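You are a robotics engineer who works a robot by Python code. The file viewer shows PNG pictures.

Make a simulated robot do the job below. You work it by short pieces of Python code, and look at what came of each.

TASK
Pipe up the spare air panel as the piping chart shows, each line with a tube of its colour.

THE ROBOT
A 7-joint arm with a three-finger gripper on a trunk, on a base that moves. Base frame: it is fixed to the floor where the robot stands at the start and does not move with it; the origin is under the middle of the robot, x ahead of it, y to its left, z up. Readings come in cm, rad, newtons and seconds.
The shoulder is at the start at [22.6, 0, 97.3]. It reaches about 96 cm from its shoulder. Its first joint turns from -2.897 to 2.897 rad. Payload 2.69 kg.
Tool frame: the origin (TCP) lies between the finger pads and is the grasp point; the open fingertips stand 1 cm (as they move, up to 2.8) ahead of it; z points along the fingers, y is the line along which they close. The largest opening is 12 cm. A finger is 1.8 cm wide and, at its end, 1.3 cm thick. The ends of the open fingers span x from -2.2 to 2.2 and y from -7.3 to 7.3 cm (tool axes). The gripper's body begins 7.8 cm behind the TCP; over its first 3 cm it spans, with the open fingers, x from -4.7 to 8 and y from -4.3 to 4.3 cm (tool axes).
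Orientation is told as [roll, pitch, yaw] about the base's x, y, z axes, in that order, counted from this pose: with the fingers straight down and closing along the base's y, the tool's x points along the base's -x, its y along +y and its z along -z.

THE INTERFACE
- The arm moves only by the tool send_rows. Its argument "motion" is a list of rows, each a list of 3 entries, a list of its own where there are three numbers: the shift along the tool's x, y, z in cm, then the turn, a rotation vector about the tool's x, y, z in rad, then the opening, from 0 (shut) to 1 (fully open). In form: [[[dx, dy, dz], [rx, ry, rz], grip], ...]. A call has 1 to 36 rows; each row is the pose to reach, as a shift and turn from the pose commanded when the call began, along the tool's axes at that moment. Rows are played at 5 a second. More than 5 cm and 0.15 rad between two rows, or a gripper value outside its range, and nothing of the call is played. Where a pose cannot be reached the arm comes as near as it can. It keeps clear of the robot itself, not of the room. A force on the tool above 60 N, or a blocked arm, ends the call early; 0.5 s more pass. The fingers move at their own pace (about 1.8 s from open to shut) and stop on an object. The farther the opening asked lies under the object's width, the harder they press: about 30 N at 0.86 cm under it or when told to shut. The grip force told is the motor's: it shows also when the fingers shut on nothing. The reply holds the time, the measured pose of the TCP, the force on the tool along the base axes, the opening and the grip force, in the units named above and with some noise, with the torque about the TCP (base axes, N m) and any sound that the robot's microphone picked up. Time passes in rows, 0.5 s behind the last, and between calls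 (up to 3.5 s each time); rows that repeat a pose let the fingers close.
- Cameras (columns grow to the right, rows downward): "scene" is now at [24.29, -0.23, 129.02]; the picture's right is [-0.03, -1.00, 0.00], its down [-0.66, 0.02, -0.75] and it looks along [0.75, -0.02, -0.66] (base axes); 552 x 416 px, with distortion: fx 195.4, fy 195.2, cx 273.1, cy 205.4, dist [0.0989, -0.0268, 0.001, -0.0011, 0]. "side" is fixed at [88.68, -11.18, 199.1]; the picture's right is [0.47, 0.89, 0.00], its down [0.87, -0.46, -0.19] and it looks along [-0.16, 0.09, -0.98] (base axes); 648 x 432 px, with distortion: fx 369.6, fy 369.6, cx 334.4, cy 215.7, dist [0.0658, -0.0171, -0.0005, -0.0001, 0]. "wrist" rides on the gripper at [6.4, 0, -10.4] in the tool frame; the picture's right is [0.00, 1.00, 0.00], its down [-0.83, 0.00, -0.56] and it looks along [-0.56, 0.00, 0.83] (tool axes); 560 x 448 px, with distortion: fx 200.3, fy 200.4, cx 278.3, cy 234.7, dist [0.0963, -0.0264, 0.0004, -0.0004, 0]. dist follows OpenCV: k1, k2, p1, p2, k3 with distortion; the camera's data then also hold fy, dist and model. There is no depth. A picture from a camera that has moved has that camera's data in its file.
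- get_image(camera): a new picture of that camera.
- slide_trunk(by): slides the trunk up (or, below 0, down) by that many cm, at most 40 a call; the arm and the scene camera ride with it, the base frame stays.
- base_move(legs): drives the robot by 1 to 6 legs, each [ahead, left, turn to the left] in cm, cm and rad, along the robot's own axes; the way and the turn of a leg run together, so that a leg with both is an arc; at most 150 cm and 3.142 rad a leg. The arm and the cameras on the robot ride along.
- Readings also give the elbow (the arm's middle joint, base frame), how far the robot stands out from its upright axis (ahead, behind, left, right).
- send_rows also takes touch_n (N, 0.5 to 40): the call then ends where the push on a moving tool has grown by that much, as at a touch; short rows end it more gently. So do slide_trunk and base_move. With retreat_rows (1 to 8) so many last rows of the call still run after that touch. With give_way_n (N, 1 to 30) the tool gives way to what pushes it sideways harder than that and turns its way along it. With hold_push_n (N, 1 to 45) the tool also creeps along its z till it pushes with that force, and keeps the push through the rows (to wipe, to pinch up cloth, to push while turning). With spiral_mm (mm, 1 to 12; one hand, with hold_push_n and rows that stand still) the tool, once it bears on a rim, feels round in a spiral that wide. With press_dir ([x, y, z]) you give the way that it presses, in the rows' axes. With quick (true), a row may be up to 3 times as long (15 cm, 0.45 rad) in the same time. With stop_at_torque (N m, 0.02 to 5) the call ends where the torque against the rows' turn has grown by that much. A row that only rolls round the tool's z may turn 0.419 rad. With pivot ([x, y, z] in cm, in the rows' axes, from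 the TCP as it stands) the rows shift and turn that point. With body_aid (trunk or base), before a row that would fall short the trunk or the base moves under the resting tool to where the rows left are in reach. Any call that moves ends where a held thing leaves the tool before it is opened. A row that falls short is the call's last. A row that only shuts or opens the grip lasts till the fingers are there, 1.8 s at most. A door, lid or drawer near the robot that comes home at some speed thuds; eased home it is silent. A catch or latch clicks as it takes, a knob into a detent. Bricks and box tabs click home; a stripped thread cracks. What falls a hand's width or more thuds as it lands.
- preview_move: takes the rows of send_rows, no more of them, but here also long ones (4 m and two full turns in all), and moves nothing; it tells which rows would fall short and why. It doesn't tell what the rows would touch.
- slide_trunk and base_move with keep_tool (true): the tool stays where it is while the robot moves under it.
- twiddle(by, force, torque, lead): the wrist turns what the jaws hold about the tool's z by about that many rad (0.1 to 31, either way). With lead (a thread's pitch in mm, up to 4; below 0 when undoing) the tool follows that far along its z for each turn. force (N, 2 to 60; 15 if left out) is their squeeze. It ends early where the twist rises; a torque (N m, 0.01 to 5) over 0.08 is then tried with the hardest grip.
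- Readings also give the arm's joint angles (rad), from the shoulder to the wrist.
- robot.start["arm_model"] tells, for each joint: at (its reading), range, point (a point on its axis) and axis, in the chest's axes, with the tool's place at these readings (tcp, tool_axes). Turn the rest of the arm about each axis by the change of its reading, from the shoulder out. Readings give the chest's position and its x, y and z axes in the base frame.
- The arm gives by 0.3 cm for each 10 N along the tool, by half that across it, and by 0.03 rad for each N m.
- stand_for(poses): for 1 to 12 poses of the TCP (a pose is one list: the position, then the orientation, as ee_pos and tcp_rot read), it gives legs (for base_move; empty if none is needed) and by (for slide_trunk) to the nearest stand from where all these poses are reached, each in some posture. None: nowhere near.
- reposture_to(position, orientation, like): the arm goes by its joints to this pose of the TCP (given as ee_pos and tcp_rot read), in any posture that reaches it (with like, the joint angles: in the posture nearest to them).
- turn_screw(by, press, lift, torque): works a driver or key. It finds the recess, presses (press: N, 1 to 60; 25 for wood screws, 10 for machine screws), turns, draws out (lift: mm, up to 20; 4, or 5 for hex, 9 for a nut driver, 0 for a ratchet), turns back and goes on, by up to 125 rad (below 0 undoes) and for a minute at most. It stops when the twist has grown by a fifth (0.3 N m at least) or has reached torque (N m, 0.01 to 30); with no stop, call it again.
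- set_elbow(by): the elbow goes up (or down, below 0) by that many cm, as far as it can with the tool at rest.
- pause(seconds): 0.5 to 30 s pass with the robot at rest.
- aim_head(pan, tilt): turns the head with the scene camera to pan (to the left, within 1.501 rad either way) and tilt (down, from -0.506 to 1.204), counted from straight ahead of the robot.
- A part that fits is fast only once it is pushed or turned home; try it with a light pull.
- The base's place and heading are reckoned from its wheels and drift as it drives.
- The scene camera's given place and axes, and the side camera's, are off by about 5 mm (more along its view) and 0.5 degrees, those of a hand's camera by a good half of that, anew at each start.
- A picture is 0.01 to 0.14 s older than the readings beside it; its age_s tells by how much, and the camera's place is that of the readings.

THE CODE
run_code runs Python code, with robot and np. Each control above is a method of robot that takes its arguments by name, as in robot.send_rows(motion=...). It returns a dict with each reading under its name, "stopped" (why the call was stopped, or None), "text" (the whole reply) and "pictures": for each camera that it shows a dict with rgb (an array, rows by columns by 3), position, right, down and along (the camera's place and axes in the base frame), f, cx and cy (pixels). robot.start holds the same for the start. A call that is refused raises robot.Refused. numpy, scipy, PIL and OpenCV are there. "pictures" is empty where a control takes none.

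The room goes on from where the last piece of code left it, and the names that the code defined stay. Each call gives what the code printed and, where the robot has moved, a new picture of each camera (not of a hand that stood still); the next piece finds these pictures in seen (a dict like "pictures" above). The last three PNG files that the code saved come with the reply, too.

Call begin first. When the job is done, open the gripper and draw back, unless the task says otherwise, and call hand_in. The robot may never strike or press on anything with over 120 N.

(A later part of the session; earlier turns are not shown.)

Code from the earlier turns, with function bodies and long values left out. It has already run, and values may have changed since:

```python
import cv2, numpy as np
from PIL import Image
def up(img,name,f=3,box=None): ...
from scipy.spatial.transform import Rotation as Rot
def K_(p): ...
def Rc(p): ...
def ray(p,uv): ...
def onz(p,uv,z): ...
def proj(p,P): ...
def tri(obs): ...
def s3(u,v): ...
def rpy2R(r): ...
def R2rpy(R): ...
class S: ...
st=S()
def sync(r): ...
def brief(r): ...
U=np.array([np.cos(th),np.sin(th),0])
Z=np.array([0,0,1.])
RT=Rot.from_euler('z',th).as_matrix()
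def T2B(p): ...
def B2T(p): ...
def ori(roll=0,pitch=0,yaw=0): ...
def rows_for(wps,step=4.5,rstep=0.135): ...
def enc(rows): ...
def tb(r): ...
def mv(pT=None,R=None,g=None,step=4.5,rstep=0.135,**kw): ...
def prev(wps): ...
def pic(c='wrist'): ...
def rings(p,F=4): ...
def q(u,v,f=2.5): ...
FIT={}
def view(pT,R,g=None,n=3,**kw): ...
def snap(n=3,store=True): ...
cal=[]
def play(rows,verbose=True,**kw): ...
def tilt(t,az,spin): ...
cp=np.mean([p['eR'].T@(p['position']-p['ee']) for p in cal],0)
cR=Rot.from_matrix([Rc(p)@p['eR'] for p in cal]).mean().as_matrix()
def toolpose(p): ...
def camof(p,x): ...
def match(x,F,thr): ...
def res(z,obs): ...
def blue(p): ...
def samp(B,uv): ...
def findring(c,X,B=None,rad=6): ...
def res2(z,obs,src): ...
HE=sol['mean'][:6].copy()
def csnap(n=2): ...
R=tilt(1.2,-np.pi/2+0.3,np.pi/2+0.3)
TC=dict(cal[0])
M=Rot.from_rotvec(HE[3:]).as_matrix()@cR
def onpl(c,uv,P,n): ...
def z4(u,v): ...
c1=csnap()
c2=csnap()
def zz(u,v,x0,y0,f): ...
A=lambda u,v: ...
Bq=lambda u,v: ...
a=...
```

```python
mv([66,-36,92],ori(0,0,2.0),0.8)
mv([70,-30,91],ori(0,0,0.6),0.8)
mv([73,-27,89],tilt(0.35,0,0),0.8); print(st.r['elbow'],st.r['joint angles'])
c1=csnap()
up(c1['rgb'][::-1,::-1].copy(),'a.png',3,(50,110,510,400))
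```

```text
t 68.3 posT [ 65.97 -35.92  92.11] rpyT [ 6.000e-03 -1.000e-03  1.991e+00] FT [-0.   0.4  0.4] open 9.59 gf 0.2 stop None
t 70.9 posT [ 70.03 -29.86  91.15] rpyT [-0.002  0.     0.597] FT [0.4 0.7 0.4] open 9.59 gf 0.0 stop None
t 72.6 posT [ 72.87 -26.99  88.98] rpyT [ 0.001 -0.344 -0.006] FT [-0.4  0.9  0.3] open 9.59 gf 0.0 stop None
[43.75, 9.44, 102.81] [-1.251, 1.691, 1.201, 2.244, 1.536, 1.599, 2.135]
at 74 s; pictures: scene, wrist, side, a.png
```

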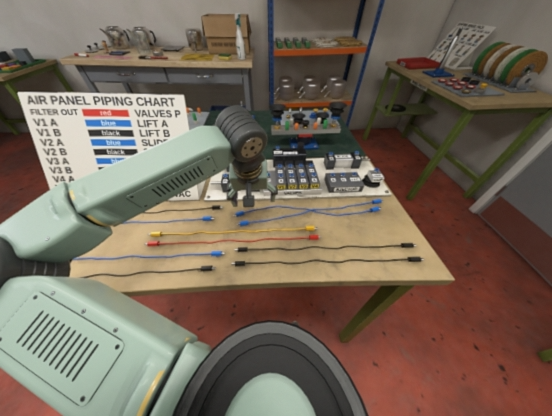

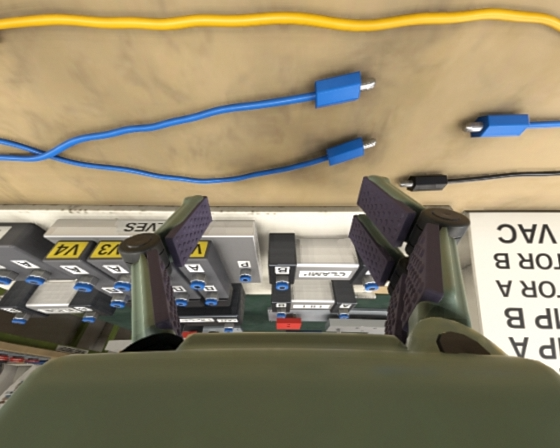

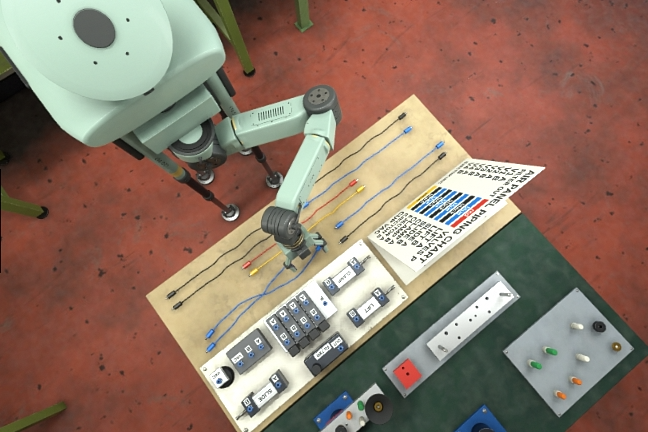

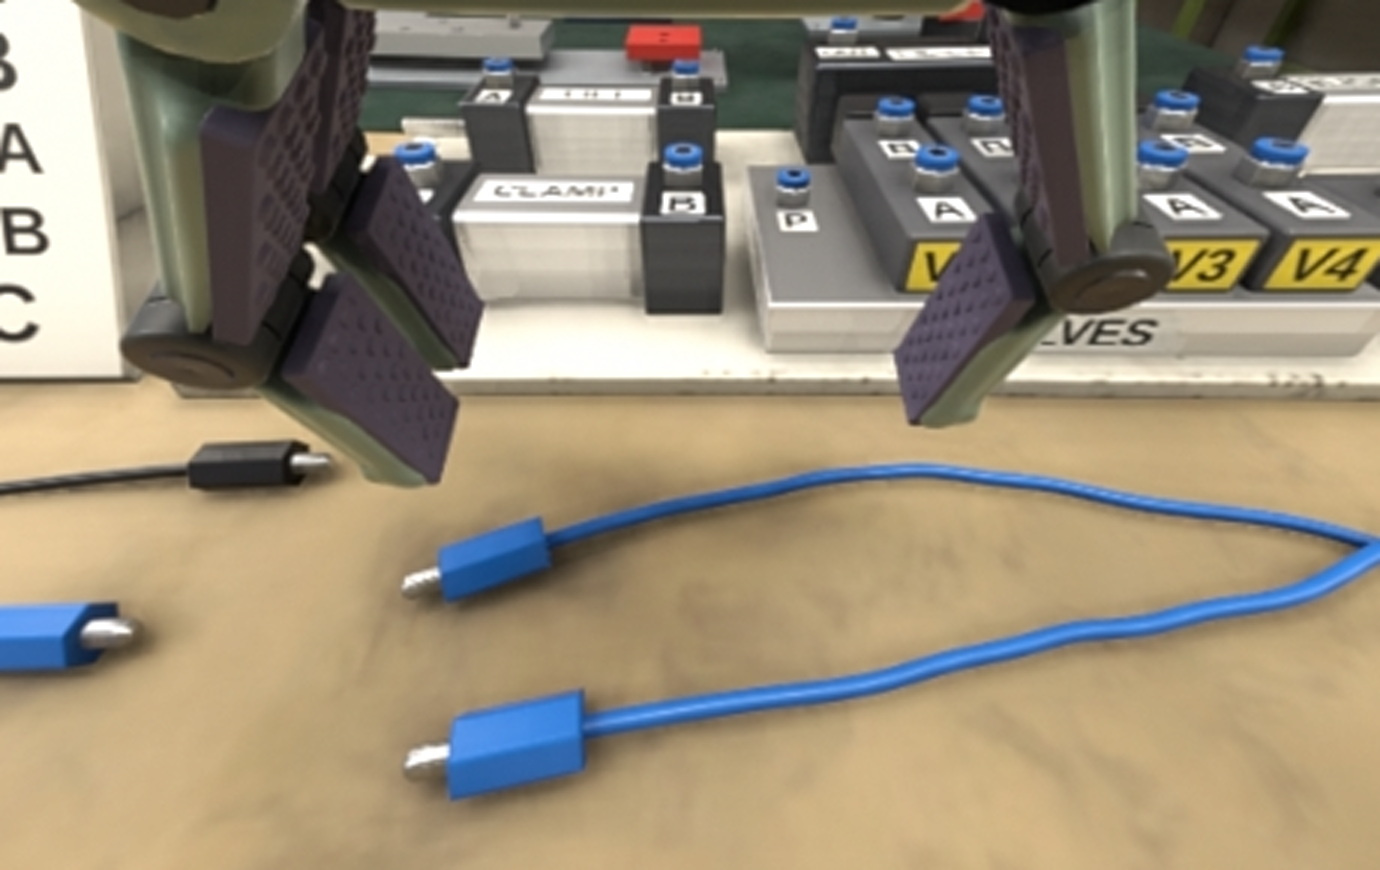

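```python
from PIL import ImageDraw
def ortho(c,z,u0,u1,v0,v1,s=20,grid=5):
    H,W=int((u1-u0)*s),int((v1-v0)*s)
    uu,vv=np.meshgrid(u1-(np.arange(H)+.5)/s,v1-(np.arange(W)+.5)/s,indexing='ij')
    P=np.stack([uu,vv,0*uu+z],-1).reshape(-1,3)@RT.T
    Q=(P-c['position'])@Rc(c).T; x=Q[:,0]/Q[:,2];y=Q[:,1]/Q[:,2];r2=x*x+y*y;k=c['dist']
    d=1+k[0]*r2+k[1]*r2*r2
    px=c['f']*(x*d+2*k[2]*x*y+k[3]*(r2+2*x*x))+c['cx'];py=c['fy']*(y*d+k[2]*(r2+2*y*y)+2*k[3]*x*y)+c['cy']
    bad=(Q[:,2]<=0)|(r2>3.6);px[bad]=-9
    im=cv2.remap(c['rgb'],px.reshape(H,W).astype(np.float32),py.reshape(H,W).astype(np.float32),cv2.INTER_CUBIC)
    if not grid: return im
    I=Image.fromarray(im);D=ImageDraw.Draw(I)
    for u in np.arange(np.ceil(u0/grid)*grid,u1,grid):
        D.text((2,(u1-u)*s-5),'%g'%u,fill=(255,0,255))
        for v in np.arange(np.ceil(v0/grid)*grid,v1,grid):
            X,Y=(v1-v)*s,(u1-u)*s; D.line((X-3,Y,X+3,Y),fill=(255,0,255));D.line((X,Y-3,X,Y+3),fill=(255,0,255))
    for v in np.arange(np.ceil(v0/grid)*grid,v1,grid): D.text(((v1-v)*s-8,2),'%g'%v,fill=(255,0,255))
    return I
mv([70,-23.3,88],ori(0,0,0),0.13)
mv([70,-22.6,86],ori(0,0,0),0.13)
r=mv([70,-22.6,84.0],step=0.15,touch_n=3)
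r=robot.pause(seconds=1); tb(r)
mv(B2T(st.p)+[0,0,4])
def rr(u,v): return (559-(50+(u+.5)/3-.5),447-(110+(v+.5)/3-.5))
Pb=onz(c1,rr(640,397),82.1); print(B2T(Pb)); print(B2T(onpl(c1,rr(640,379),Pb,U)))
ortho(camof(cal[0],HE),82.9,76,103,-45,-8,36,2).save('a.png')
```

```text
t 74.6 posT [ 69.81 -23.35  88.03] rpyT [-0.004  0.002 -0.002] FT [ 0.4  0.2 -1.2] open 2.9 gf 1.9 stop None
t 75.3 posT [ 69.97 -22.5   85.99] rpyT [-0.002  0.002 -0.002] FT [-0.2 -0.5  0.8] open 1.6 gf 0.0 stop None
t 76.5 posT [ 69.97 -22.5   85.94] rpyT [-0.002  0.    -0.002] FT [ 0.9  0.5 -0.1] open 1.6 gf 0.0 stop stopped in row 4: the force on the tool changed by as much as was asked; the commanded pose now lies on the row's line, as far along as the tool got
t 77.5 posT [ 69.97 -22.49  85.94] rpyT [-0.002  0.    -0.002] FT [0.4 0.  0.3] open 1.6 gf 0.0 stop None
t 78.1 posT [ 70.13 -22.56  89.95] rpyT [-0.002  0.    -0.002] FT [ 0.7  0.4 -1.1] open 1.6 gf 0.1 stop None
[ 78.56507446 -25.39561551  82.1       ]
[ 78.56507446 -25.43576125  82.93489342]
at 78 s; pictures: scene, wrist, side, a.png
```

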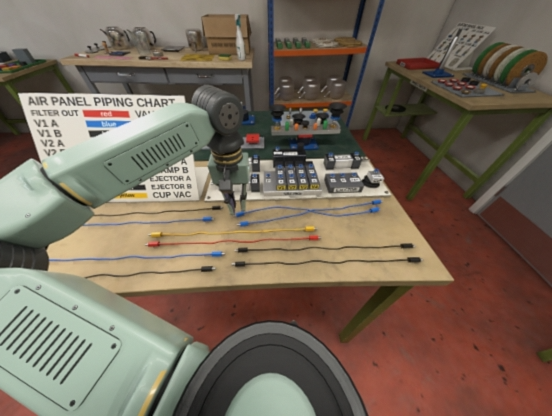

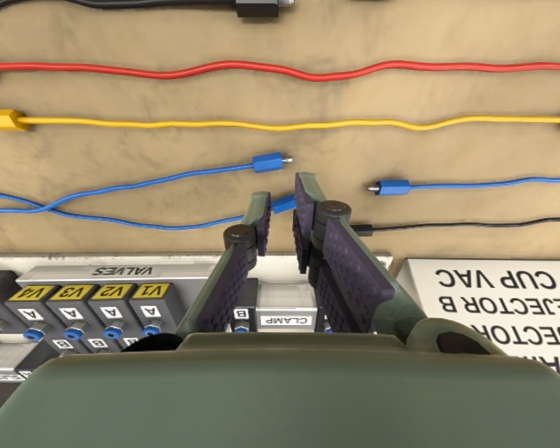

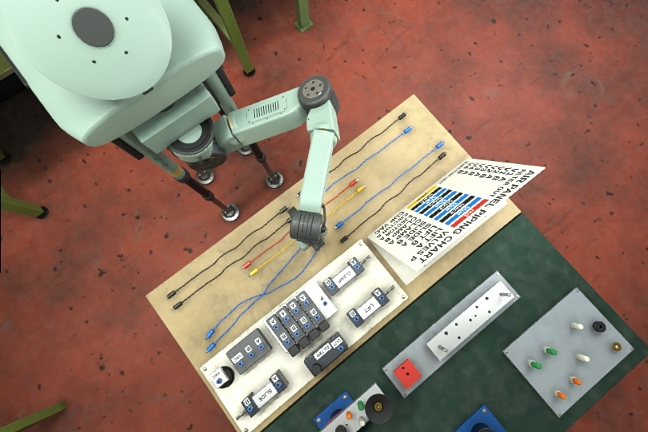

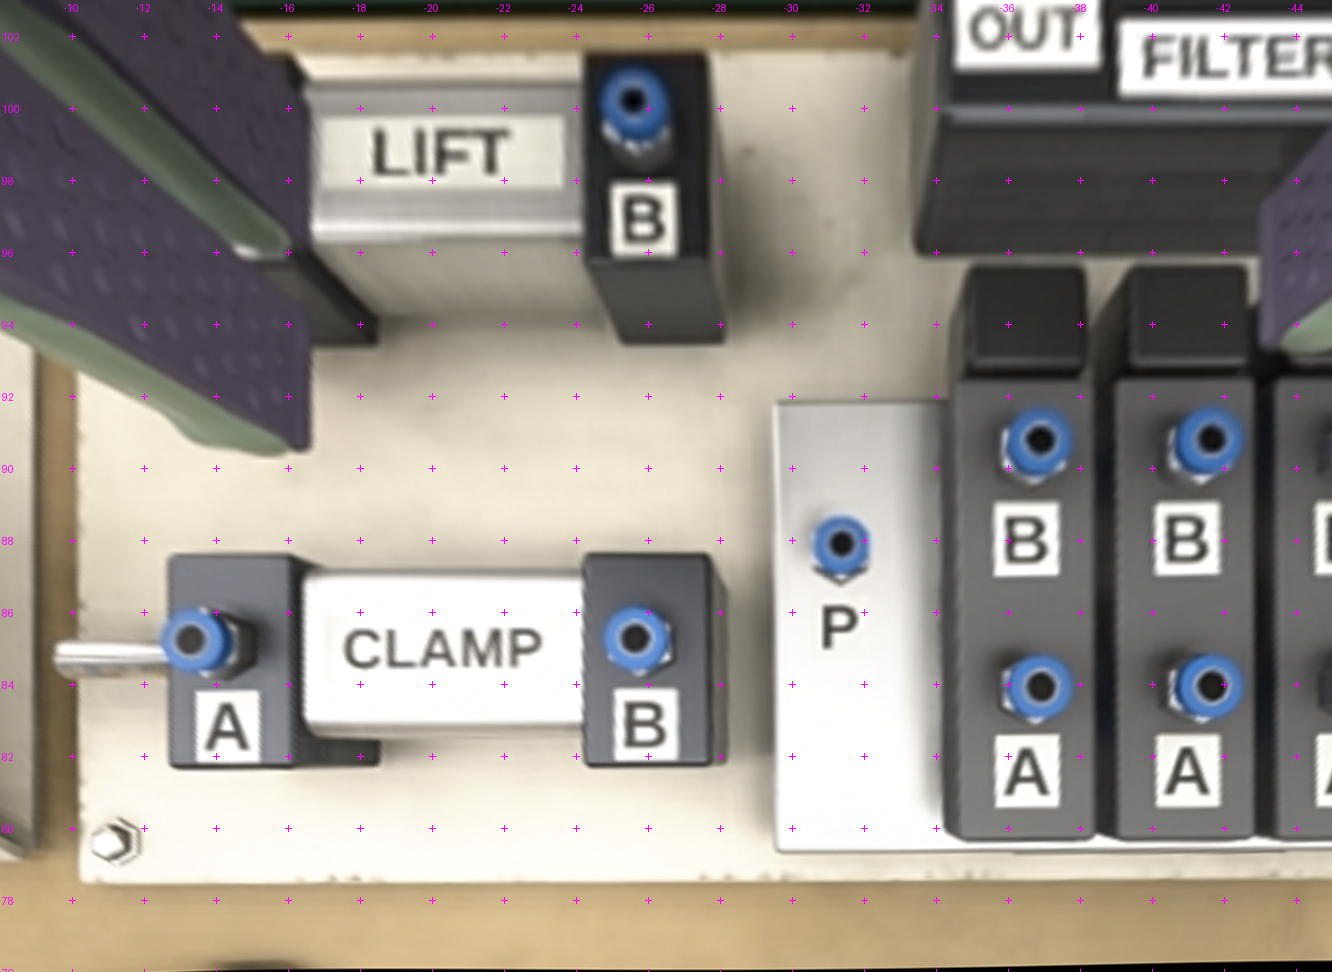

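```python
mv([64,-25,108],tilt(-0.1,0,0),1.0)
c1=csnap()
mv([60,-25,104],tilt(-0.15,0,0),1.0)
c2=csnap(); print(st.r['elbow'],st.r['joint angles'])
ortho(c1,82.6,48,82,-76,30,15,5).save('a.png')
```

```text
t 79.5 posT [ 64.01 -25.09 107.84] rpyT [-0.001  0.1   -0.001] FT [-0.2 -0.2  0.6] open 11.71 gf 0.1 stop None
t 81.3 posT [ 59.89 -25.11 103.8 ] rpyT [0.005 0.148 0.   ] FT [-0.2  0.4 -0.2] open 11.94 gf 0.0 stop None
[39.46, 6.66, 114.2] [-1.353, 2.011, 0.963, 1.997, 0.768, 1.965, 2.213]
at 82 s; pictures: scene, wrist, side, a.png
```

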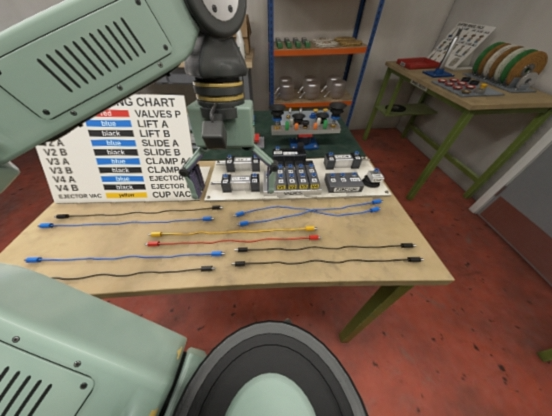

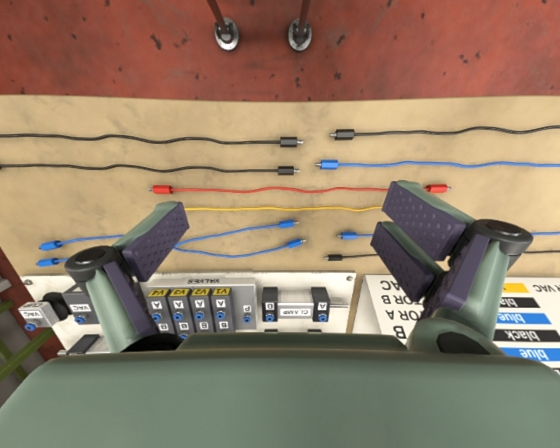

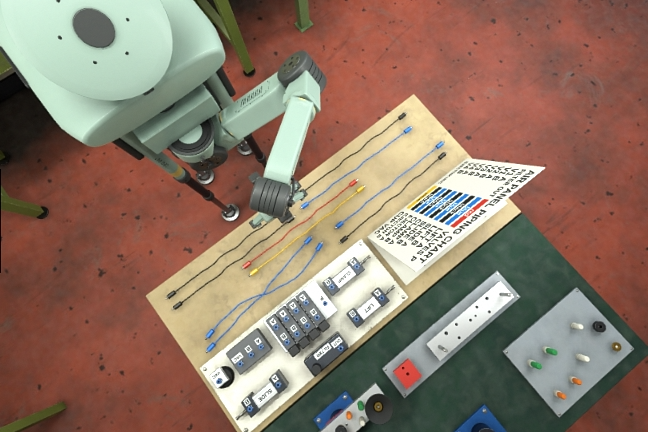

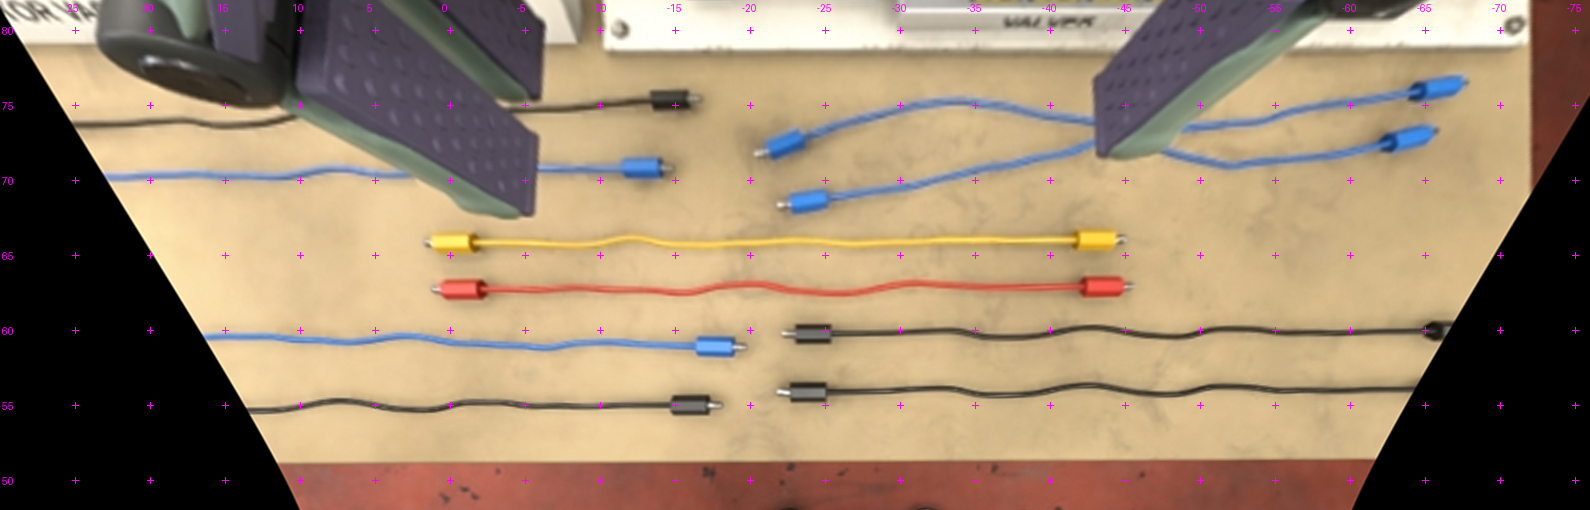

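```python
mv([66,-56,92],ori(0,0,0.5),0.13)
mv([66,-56,85.8],ori(0,0,1.57),0.13)
r=mv([66,-56,84.0],step=0.15,touch_n=3)
r=robot.pause(seconds=1); tb(r)
mv(B2T(st.p)+[0,0,8])
am=robot.start['arm_model']; q0=np.array(am['at']); AP=np.array(am['point']); AX=np.array(am['axis']); AX/=np.linalg.norm(AX,axis=1)[:,None]; QR=np.array(am['range'])
def fk(q):
    R=np.eye(3);t=np.zeros(3);pts=[];ax=[]
    for i in range(7):
        pts.append(R@AP[i]+t);ax.append(R@AX[i])
        Ri=cv2.Rodrigues(AX[i]*(q[i]-q0[i]))[0]; t=t+R@(AP[i]-Ri@AP[i]); R=R@Ri
    return R@np.array(am['tcp'])+t,R@np.array(am['tool_axes']).T,np.array(pts),np.array(ax)
def chest(r): return np.array(r['chest position']),np.array(r['chest axes']).T
c,CR=chest(st.r); p,R,pts,_=fk(st.r['joint angles']); print(CR@p+c,st.r['ee_pos'],CR@pts[3]+c,st.r['elbow'],B2T(c))
print(np.linalg.norm(pts[3]-pts[1]),np.linalg.norm(pts[5]-pts[3]),np.linalg.norm(p-pts[5]))
print(st.r['text'])
```

```text
t 84.3 posT [ 66.16 -55.96  91.66] rpyT [ 0.006 -0.004  0.503] FT [ 0.   0.  -0.2] open 1.57 gf 0.0 stop None
t 86.2 posT [ 66.12 -55.9   85.58] rpyT [ 0.    -0.008  1.573] FT [ 0.3 -0.1 -0.2] open 1.57 gf 0.2 stop None
t 88.3 posT [ 66.04 -55.99  84.8 ] rpyT [ 0.    -0.006  1.569] FT [-0.5  0.3  0.5] open 1.57 gf 0.0 stop stopped in row 8: the force on the tool changed by as much as was asked; the commanded pose now lies on the row's line, as far along as the tool got
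t 89.3 posT [ 66.04 -55.99  84.81] rpyT [ 0.    -0.006  1.569] FT [-0.  -0.1  0.4] open 1.57 gf 0.1 stop None
t 90.0 posT [ 66.2  -55.86  92.78] rpyT [-0.    -0.002  1.571] FT [0.1 0.2 0.2] open 1.57 gf 0.0 stop None
[ 75.02637677 -43.15222813  92.74908457] [75.13, -43.11, 92.78] [ 64.41601001  -8.97980308 111.40870316] [64.21, -8.64, 111.6] [ 20.32487504 -31.13172746  97.11      ]
36.170582935992094 36.16865163960924 23.540001413707397
time: 90.0
ee_pos: [75.13, -43.11, 92.78]
tcp_rot: [0.0, -0.002, 1.751]
ft_force: [0.1, 0.2, 0.2]
torque: [-0.03, 0.02, -0.01]
opening: 1.57
grasp_force: 0.0
joint angles: [-0.429, 1.955, 1.323, 1.901, 1.126, 1.667, 0.033]
elbow: [64.21, -8.64, 111.6]
joints allow a turn about the tool's z of: [2.967, -3.142]
trunk travel left (down, up): [-55.0, 6.4]
robot x, y, heading: [12.87, -29.29, 0.182]
stands out: [63.8, 30.6, 30.6, 33.6]
chest position: [25.57, -26.99, 97.11]
chest axes: [[0.9833, 0.182, 0.0], [-0.182, 0.9833, -0.0001], [0.0, 0.0001, 1.0]]
head pan, tilt: [-0.031, 0.799]
at 90 s; pictures: scene, wrist, side
```

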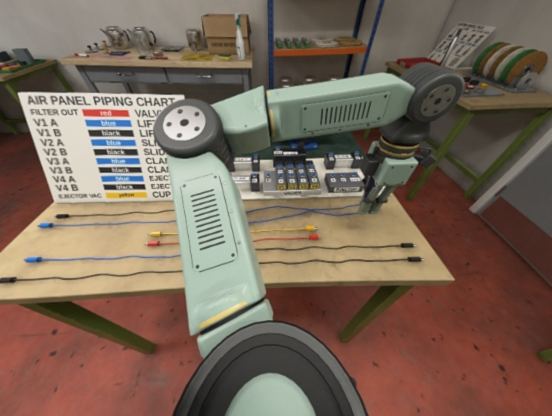

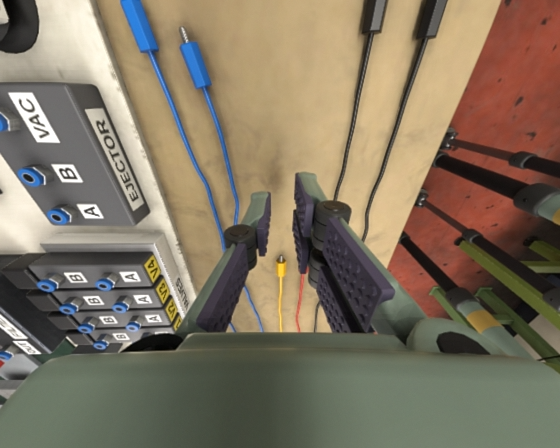

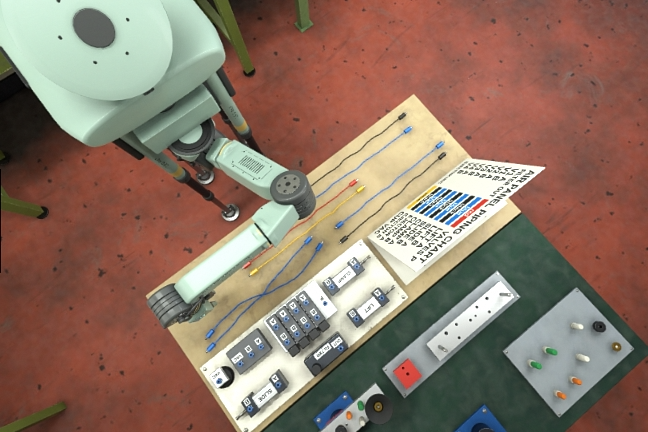

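```python
FT={k:B2T(v) for k,v in FIT.items()}
for k,v in dict(V1A=[83.51,-35.35,88.78],V2A=[83.53,-38.95,88.78],V3A=[83.54,-42.55,88.78],V4A=[83.56,-46.15,88.78]).items(): FT[k]=np.array(v)
OFF=np.zeros(3)
def T2B(p): return np.array(p,float)@RT.T+OFF
def B2T(p): return (np.array(p,float)-OFF)@RT
def tb(r):
    R=RT.T@rpy2R(r['tcp_rot'])
    print('t',r['time'],'pos',np.round(B2T(r['ee_pos']),2),'rpy',np.round(R2rpy(R),3),'F',np.round(RT.T@r['ft_force'],1),'op',r['opening'],'gf',r['grasp_force'],'elb',np.round(B2T(r['elbow'])),('STOP '+r['stopped'][:60]) if r['stopped'] else '')
def csnap(n=2):
    "wrist picture with its camera given in the table frame"
    c=camof(snap(n,False),HE); 
    c['position']=B2T(c['position']); c['t']=B2T(c['t']); c['R']=RT.T@c['R']
    for k in('right','down','along'): c[k]=RT.T@c[k]
    return c
def tcam(c):
    c=dict(c); c['position']=B2T(c['position'])
    for k in('right','down','along'): c[k]=RT.T@c[k]
    return c
def ortho(c,z,u0,u1,v0,v1,s=20,grid=5):
    H,W=int((u1-u0)*s),int((v1-v0)*s)
    uu,vv=np.meshgrid(u1-(np.arange(H)+.5)/s,v1-(np.arange(W)+.5)/s,indexing='ij')
    P=np.stack([uu,vv,0*uu+z],-1).reshape(-1,3)
    Q=(P-c['position'])@Rc(c).T; x=Q[:,0]/Q[:,2];y=Q[:,1]/Q[:,2];r2=x*x+y*y;k=c['dist']
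    d=1+k[0]*r2+k[1]*r2*r2
    px=c['f']*(x*d+2*k[2]*x*y+k[3]*(r2+2*x*x))+c['cx'];py=c['fy']*(y*d+k[2]*(r2+2*y*y)+2*k[3]*x*y)+c['cy']
    bad=(Q[:,2]<=0)|(r2>3.6);px[bad]=-9
    im=cv2.remap(c['rgb'],px.reshape(H,W).astype(np.float32),py.reshape(H,W).astype(np.float32),cv2.INTER_CUBIC)
    if not grid: return im
    I=Image.fromarray(im);D=ImageDraw.Draw(I)
    for u in np.arange(np.ceil(u0/grid)*grid,u1,grid):
        D.text((2,(u1-u)*s-5),'%g'%u,fill=(255,0,255))
        for v in np.arange(np.ceil(v0/grid)*grid,v1,grid):
            X,Y=(v1-v)*s,(u1-u)*s; D.line((X-3,Y,X+3,Y),fill=(255,0,255));D.line((X,Y-3,X,Y+3),fill=(255,0,255))
    for v in np.arange(np.ceil(v0/grid)*grid,v1,grid): D.text(((v1-v)*s-8,2),'%g'%v,fill=(255,0,255))
    return I
mv([72,-45,98],ori(0,0,1.57),1.0)
r=robot.slide_trunk(by=5.5); sync(r); tb(r)
r=robot.base_move(legs=[[6.5,-5,0]]); sync(r); tb(r); print(B2T(r['chest position']),r['trunk travel left (down, up)'])
cs=[]
for p,R in [([88,-60,98],ori(0,0,1.0)),([91,-62,97],ori(0,0,0)),([91,-42,97],ori(0,0,0)),([91,-25,97],ori(0,0,0)),([89,-24,98],ori(0,0,1.5))]:
    mv(p,R); cs.append(csnap(3))
for c in cs:
    B=blue(c); out={}
    for k in FT:
        u=findring(c,FT[k],B,10)
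        if u is not None and ray(c,u)[2]<-0.6: out[k]=np.round(onz(c,u,FT[k][2])-FT[k],2)[:2].tolist()
    print(out)
```

```text
t 91.3 pos [ 72.2  -44.68  97.93] rpy [0.002 0.003 1.57 ] F [ 0.1 -1.2 -0.5] op 10.29 gf 0.1 elb [ 58. -13. 112.] 
t 92.7 pos [ 72.14 -44.76 103.18] rpy [1.000e-03 1.000e-03 1.571e+00] F [-1.2 -0.6  0.1] op 12.01 gf 0.0 elb [ 59. -13. 117.] 
t 94.0 pos [ 78.71 -49.81 103.31] rpy [1.000e-03 1.000e-03 1.571e+00] F [-0.1 -0.5  0.4] op 12.01 gf 0.1 elb [ 65. -18. 116.] 
[ 26.67278722 -36.12892777 102.66      ] [-60.4, 1.0]
t 95.5 pos [ 88.05 -60.06  97.95] rpy [ 0.002 -0.003  0.997] F [-0.6 -0.9 -0.4] op 12.01 gf 0.1 elb [ 71. -29. 113.] 
t 98.9 pos [ 90.99 -62.01  97.07] rpy [ 0.004 -0.004 -0.003] F [-0.4 -0.3 -0.4] op 12.01 gf 0.1 elb [ 72. -33. 112.] 
t 101.9 pos [ 90.88 -41.87  96.96] rpy [-0.001 -0.003 -0.004] F [ 0.8 -0.3 -1.3] op 12.01 gf 0.0 elb [ 66. -17. 112.] 
t 104.6 pos [ 90.9  -24.84  97.03] rpy [-0.003 -0.001 -0.004] F [-0.2  0.   0.2] op 12.01 gf 0.1 elb [ 59.  -9. 111.] 
t 108.9 pos [ 88.99 -23.97  97.88] rpy [0.    0.    1.505] F [ 0.2 -0.5  0.1] op 12.01 gf 0.1 elb [ 57.  -9. 115.] 
{'CUP': [-0.03, 0.05], 'EV': [-0.05, 0.04], 'EB': [-0.07, 0.06], 'EA': [-0.09, 0.06], 'SB': [-0.04, 0.07]}
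{'CUP': [-0.13, 0.06], 'EV': [-0.14, 0.07], 'EB': [-0.14, 0.1], 'EA': [-0.16, 0.11], 'SB': [-0.17, 0.08], 'SA': [-0.15, 0.11], 'V4A': [-0.17, 0.14], 'V4B': [-0.14, 0.14], 'V3B': [-0.16, 0.16]}
{'EV': [0.02, 0.14], 'EB': [0.01, 0.12], 'EA': [0.02, 0.1], 'SB': [-0.01, 0.15], 'V4A': [-0.01, 0.08], 'V3A': [0.01, 0.06], 'V2A': [-0.01, 0.05], 'V1A': [-0.01, 0.03], 'V4B': [-0.01, 0.09], 'V3B': [-0.02, 0.07], 'V2B': [-0.03, 0.06], 'V1B': [-0.05, 0.04], 'P': [-0.01, 0.02], 'CB': [-0.03, -0.01]}
{'V3A': [-0.1, 0.14], 'V2A': [-0.11, 0.15], 'V1A': [-0.1, 0.14], 'V4B': [-0.11, 0.17], 'V3B': [-0.09, 0.15], 'V2B': [-0.11, 0.14], 'V1B': [-0.12, 0.13], 'P': [-0.09, 0.15], 'CB': [-0.1, 0.15], 'CA': [-0.08, 0.09], 'LB': [-0.14, 0.06], 'LA': [-0.11, 0.09]}
{'P': [-0.1, 0.08], 'CB': [-0.13, 0.06], 'LB': [-0.14, 0.03]}
at 110 s; pictures: scene, wrist, side
```

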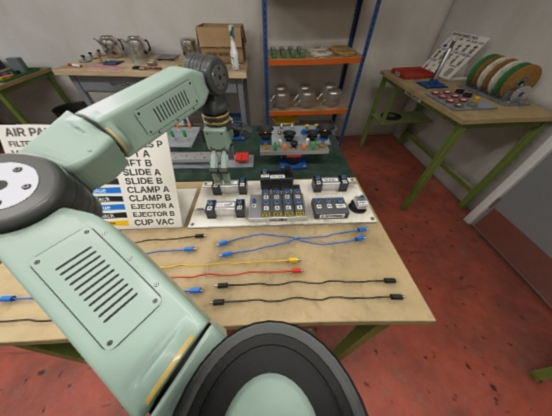

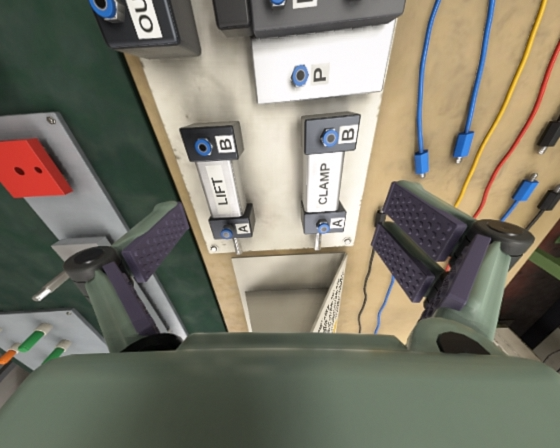

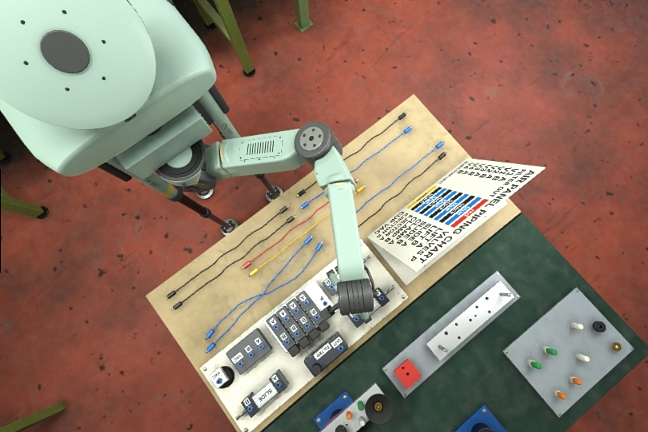

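```python
def hit(c,k):
    u=findring(c,FT[k],None,10); return (c,u)
print('CUP',tri([hit(cs[0],'CUP'),hit(cs[1],'CUP')]))
OFF=RT@np.array([-0.08,0.09,0])
ZTAB=82.1; ZT=2.68
def colmap(rgb,col):
    im=rgb.astype(np.float32); R_,G_,B_=im[...,0],im[...,1],im[...,2]; m=im.mean(-1)+25
    if col=='blue': s=((B_-R_)/m-0.15)/0.35
    elif col=='red': s=((R_-G_)/m-0.4)/0.4
    elif col=='yellow': s=((G_-B_)/m-0.45)/0.3
    else: s=(105-im.max(-1))/40
    return np.clip(s*.5+.5,0,1) if col=='black' else np.clip(s,0,1)
def hexpts(C,d,upv,grow=0):
    e1=np.cross(upv,d); e1/=np.linalg.norm(e1); e2=np.cross(d,e1); a=np.arange(6)*np.pi/3
    ring=(0.7+grow)*(np.outer(np.cos(a),e1)+np.outer(np.sin(a),e2))
    return np.r_[C+ring+(1.2+grow)*d,C+ring-(1.2+grow)*d]
def polymask(pts,box,F=4):
    h=cv2.convexHull(np.round(((pts-box[:2]+.5)*F-.5)*16).astype(np.int32)); m=np.zeros(((box[3]-box[1])*F,(box[2]-box[0])*F),np.uint8)
    cv2.fillConvexPoly(m,h,255,cv2.LINE_AA,4); return m/255.
from scipy.optimize import minimize
def hd(a,el=0): return np.array([np.cos(a)*np.cos(el),np.sin(a)*np.cos(el),np.sin(el)])
def fit_table(c,u,v,a,col,z=None,rad=0.8):
    z=ZTAB+0.6 if z is None else z
    uv=proj(c,[u,v,z])[0]; box=np.array([max(0,uv[0]-45),max(0,uv[1]-45),min(560,uv[0]+45),min(448,uv[1]+45)]).astype(int)
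    M=cv2.resize(colmap(c['rgb'],col)[box[1]:box[3],box[0]:box[2]],None,fx=4,fy=4,interpolation=cv2.INTER_LINEAR)-0.5
    def f(x):
        m=polymask(proj(c,hexpts(np.array([x[0],x[1],z]),hd(x[2]),Z)),box); return -(m*M).sum()/m.sum()
    g=np.arange(-rad,rad+.01,0.4)
    x0=min(([u+i,v+j,a+k] for i in g for j in g for k in(-.25,0,.25)),key=f); x0=np.array(x0)
    o=minimize(f,x0,method='Nelder-Mead',options=dict(initial_simplex=np.r_[[x0],x0+np.diag([.2,.2,.12])],xatol=.004,fatol=1e-4))
    return o.x,-2*o.fun
def overlay(c,C,d,name=None,F=6,W=55,upv=Z,extra=None):
    uv=proj(c,C)[0]; x0,y0=int(np.clip(uv[0]-W,0,560-2*W)),int(np.clip(uv[1]-W,0,448-2*W))
    im=cv2.resize(c['rgb'][y0:y0+2*W,x0:x0+2*W],None,fx=F,fy=F,interpolation=cv2.INTER_CUBIC)
    t=lambda P:np.round((proj(c,P)-[x0,y0]+.5)*F-.5).astype(np.int32)
    cv2.polylines(im,[cv2.convexHull(t(hexpts(C,d,upv)))],True,(0,255,0),1)
    cv2.circle(im,tuple(t(C+2.1*d)[0].tolist()),3,(255,0,255),-1)
    if extra is not None:
        for q_ in t(extra): cv2.circle(im,tuple(q_.tolist()),3,(255,255,0),-1)
    if name: Image.fromarray(im).save(name)
    return im
def oT(a,lean=0,roll=0):
    "tool x along azimuth a, z leaning toward a by lean (table frame)"
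    return Rot.from_euler('z',a).as_matrix()@Rot.from_euler('y',-lean).as_matrix()@np.diag([1.,-1,-1])@Rot.from_euler('x',roll).as_matrix()
def azi():
    x=RT.T@st.R[:,0]; a=np.arctan2(x[1],x[0]); 
    c=B2T(st.p)-np.array([36.7,-36.1,0]); q=st.r['joint angles']
    est=np.arctan2(c[1],c[0])-q[6]-1.0
    return a+2*np.pi*np.round((est-a)/(2*np.pi))
def go(p,a,lean=0,g=None,roll=0,step=4.5,rstep=0.135,**kw):
    "move with the azimuth unwrapped (a is not taken modulo 2 pi)"
    a0=azi(); p0=B2T(st.p); p=np.array(p,float); n=int(np.ceil(abs(a-a0)/1.5)); g=st.g if g is None else g
    R1=RT@oT(a,lean,roll); wps=[]
    if n>1:
        T0=(RT@oT(a0)).T@st.R; T1=(RT@oT(a)).T@R1; rv=Rot.from_matrix(T0.T@T1).as_rotvec()
        for i in range(1,n): wps.append((T2B(p0+(p-p0)*i/n),RT@oT(a0+(a-a0)*i/n)@T0@Rot.from_rotvec(rv*i/n).as_matrix(),g))
    wps.append((T2B(p),R1,g))
    return play(rows_for(wps,step,rstep),**kw)
print(azi(),st.r['joint angles'])
go([70,-20,98],0,g=0.5); print(azi(),st.r['joint angles'])
go([62.8,-5,90],np.pi/2); print(azi(),st.r['joint angles'])
c=csnap(); x,sc_=fit_table(c,62.8,-0.7,np.pi/2,'red'); print(x,sc_)
overlay(c,np.r_[x[:2],82.7],hd(x[2]),'a.png')
```

```text
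CUP (array([ 85.14720068, -66.85179285,  88.53344345]), [[0.5, -0.5], [0.1, 0.8]])
-1.641592653589793 [-1.042, 1.906, 1.428, 1.532, 1.237, 1.717, 1.101]
t 113.7 pos [ 69.97 -19.77  98.13] rpy [-2.000e-03  3.000e-03 -3.139e+00] F [-0.6  0.3 -0.3] op 5.99 gf 0.1 elb [ 38.  -3. 117.] 
3.217293190972286e-16 [-1.623, 1.934, 1.216, 2.119, 1.079, 1.663, -0.585]
t 116.6 pos [62.54 -4.82 90.16] rpy [ 1.000e-03 -4.000e-03 -1.569e+00] F [0.4 0.1 0.3] op 5.99 gf 0.0 elb [ 26.  -4. 115.] 
1.5707963267948968 [-1.984, 1.915, 1.459, 2.1, 1.215, 1.489, -1.689]
[62.60471846 -0.90185103  1.56937609] 0.8349825955554165
at 118 s; pictures: scene, wrist, side, a.png
```

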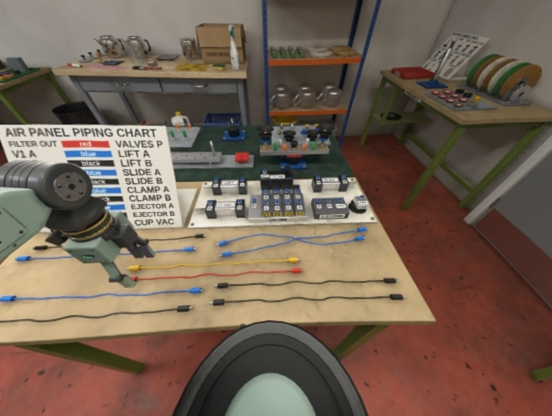

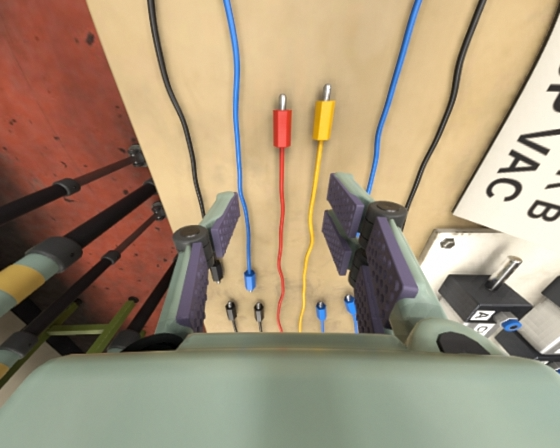

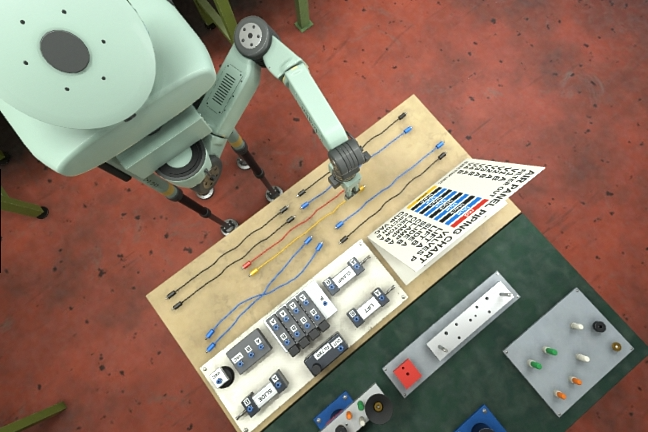

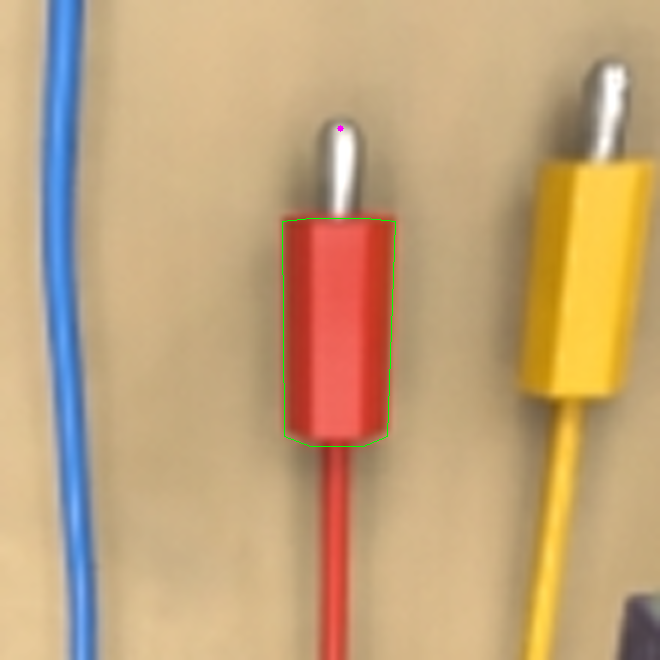

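```python
FT['CUP']=np.array([85.23,-66.93,88.5])
def trim(c=None):
    "take the measured pose as the commanded one (free air only)"
    if c is None: c=csnap(1)
    st.p=T2B(c['t']); st.R=RT@c['R']; return c
def pick(C,a,x0=0.5,lean=0.1,op=2.0,gl=0.95,zt=None):
    zt=ZTAB if zt is None else zt
    R=oT(a,lean); hc=2.2*np.sin(lean)+ZT*np.cos(lean)
    # TCP such that the sleeve's centre has tool x = x0 when the low corner is on the table
    dz=hc-0.6; s=(x0+dz*R[2,0])/np.cos(lean)
    p=np.r_[C[:2]-s*hd(a)[:2],zt+hc]
    go(p+[0,0,2.2],a,lean,op/12,verbose=False)
    robot.pause(seconds=0.8); c=trim(csnap(2))
    go(p+[0,0,0.6],a,lean,step=0.6,verbose=False,touch_n=4)
    r=go(p+[0,0,-0.3],a,lean,step=0.12,touch_n=2.5)
    print('expected touch z',round(p[2],2))
    return p
trim(c)
C=np.r_[x[:2],82.7]
p=pick(C,x[2])
c=csnap(); overlay(c,C,hd(x[2]),'a.png',W=70)
```

```text
t 123.2 pos [62.59 -1.84 85.07] rpy [ 0.004  0.101 -1.57 ] F [-0.3  0.6  0.4] op 2.0 gf 0.1 elb [ 27.  -4. 114.] STOP stopped in row 7: the force on the tool changed by as much a
expected touch z 84.99
at 124 s; pictures: scene, wrist, side, a.png
```

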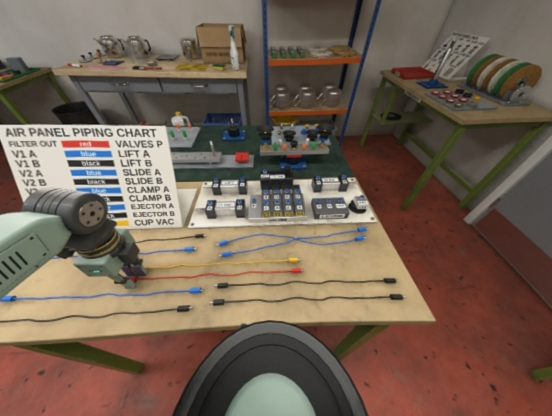

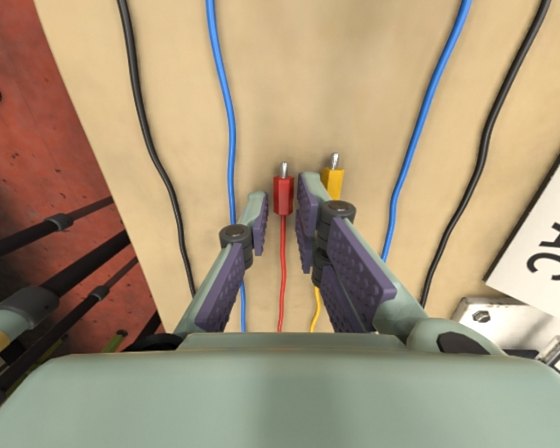

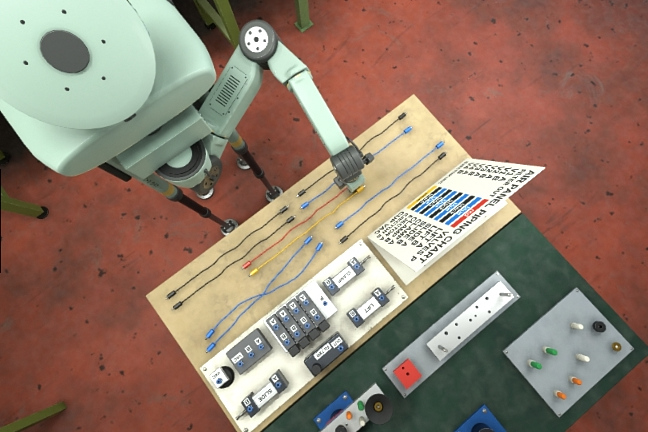

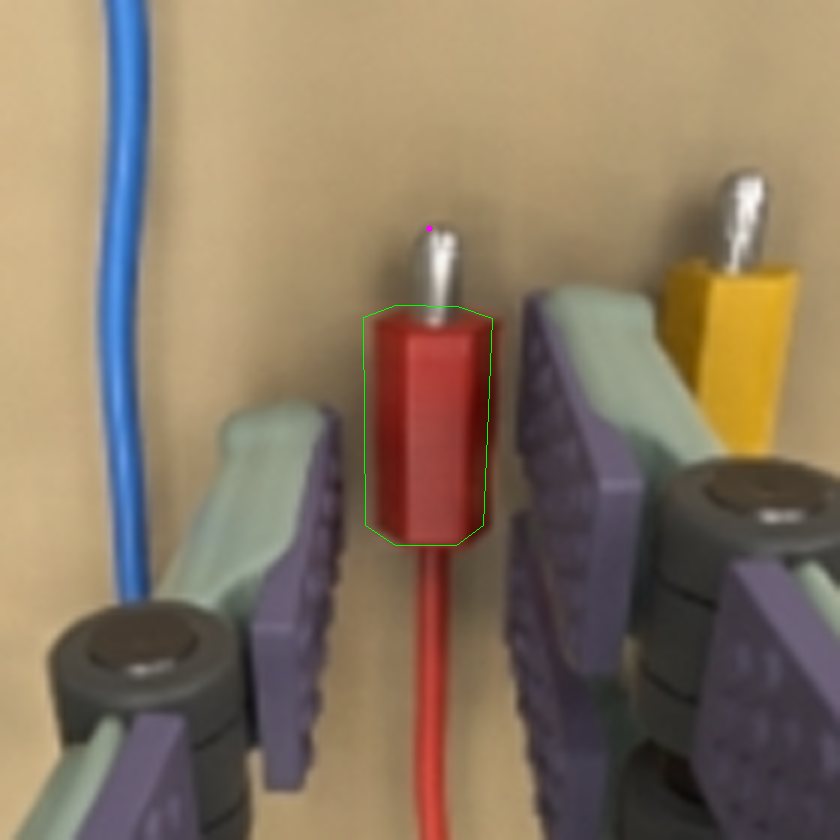

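```python
def here(): return B2T(st.p)
def grip(w,n=2,**kw): return play([(st.p,st.R,w/12)]*n,**kw)
mv(here()+[0,0,0.03],verbose=False)
grip(0.95,3)
c=csnap(); overlay(c,C,hd(x[2]),'a.png',W=50)
mv(here()+[0,-2,8],step=2)
c=csnap(); up(c['rgb'],'b.png',6,(230,140,340,260))
sc=pic('scene'); up(sc['rgb'],'c.png',5,(60,190,320,330))
```

```text
t 125.7 pos [62.58 -1.85 85.07] rpy [ 0.004  0.101 -1.57 ] F [0.1 0.6 0.3] op 1.4 gf 12.7 elb [ 27.  -4. 114.] 
t 128.1 pos [62.44 -3.81 93.23] rpy [ 0.005  0.103 -1.567] F [-0.1  0.  -0.3] op 1.4 gf 12.7 elb [ 26.  -4. 116.]
at 129 s; pictures: scene, wrist, side, a.png, b.png, c.png
```

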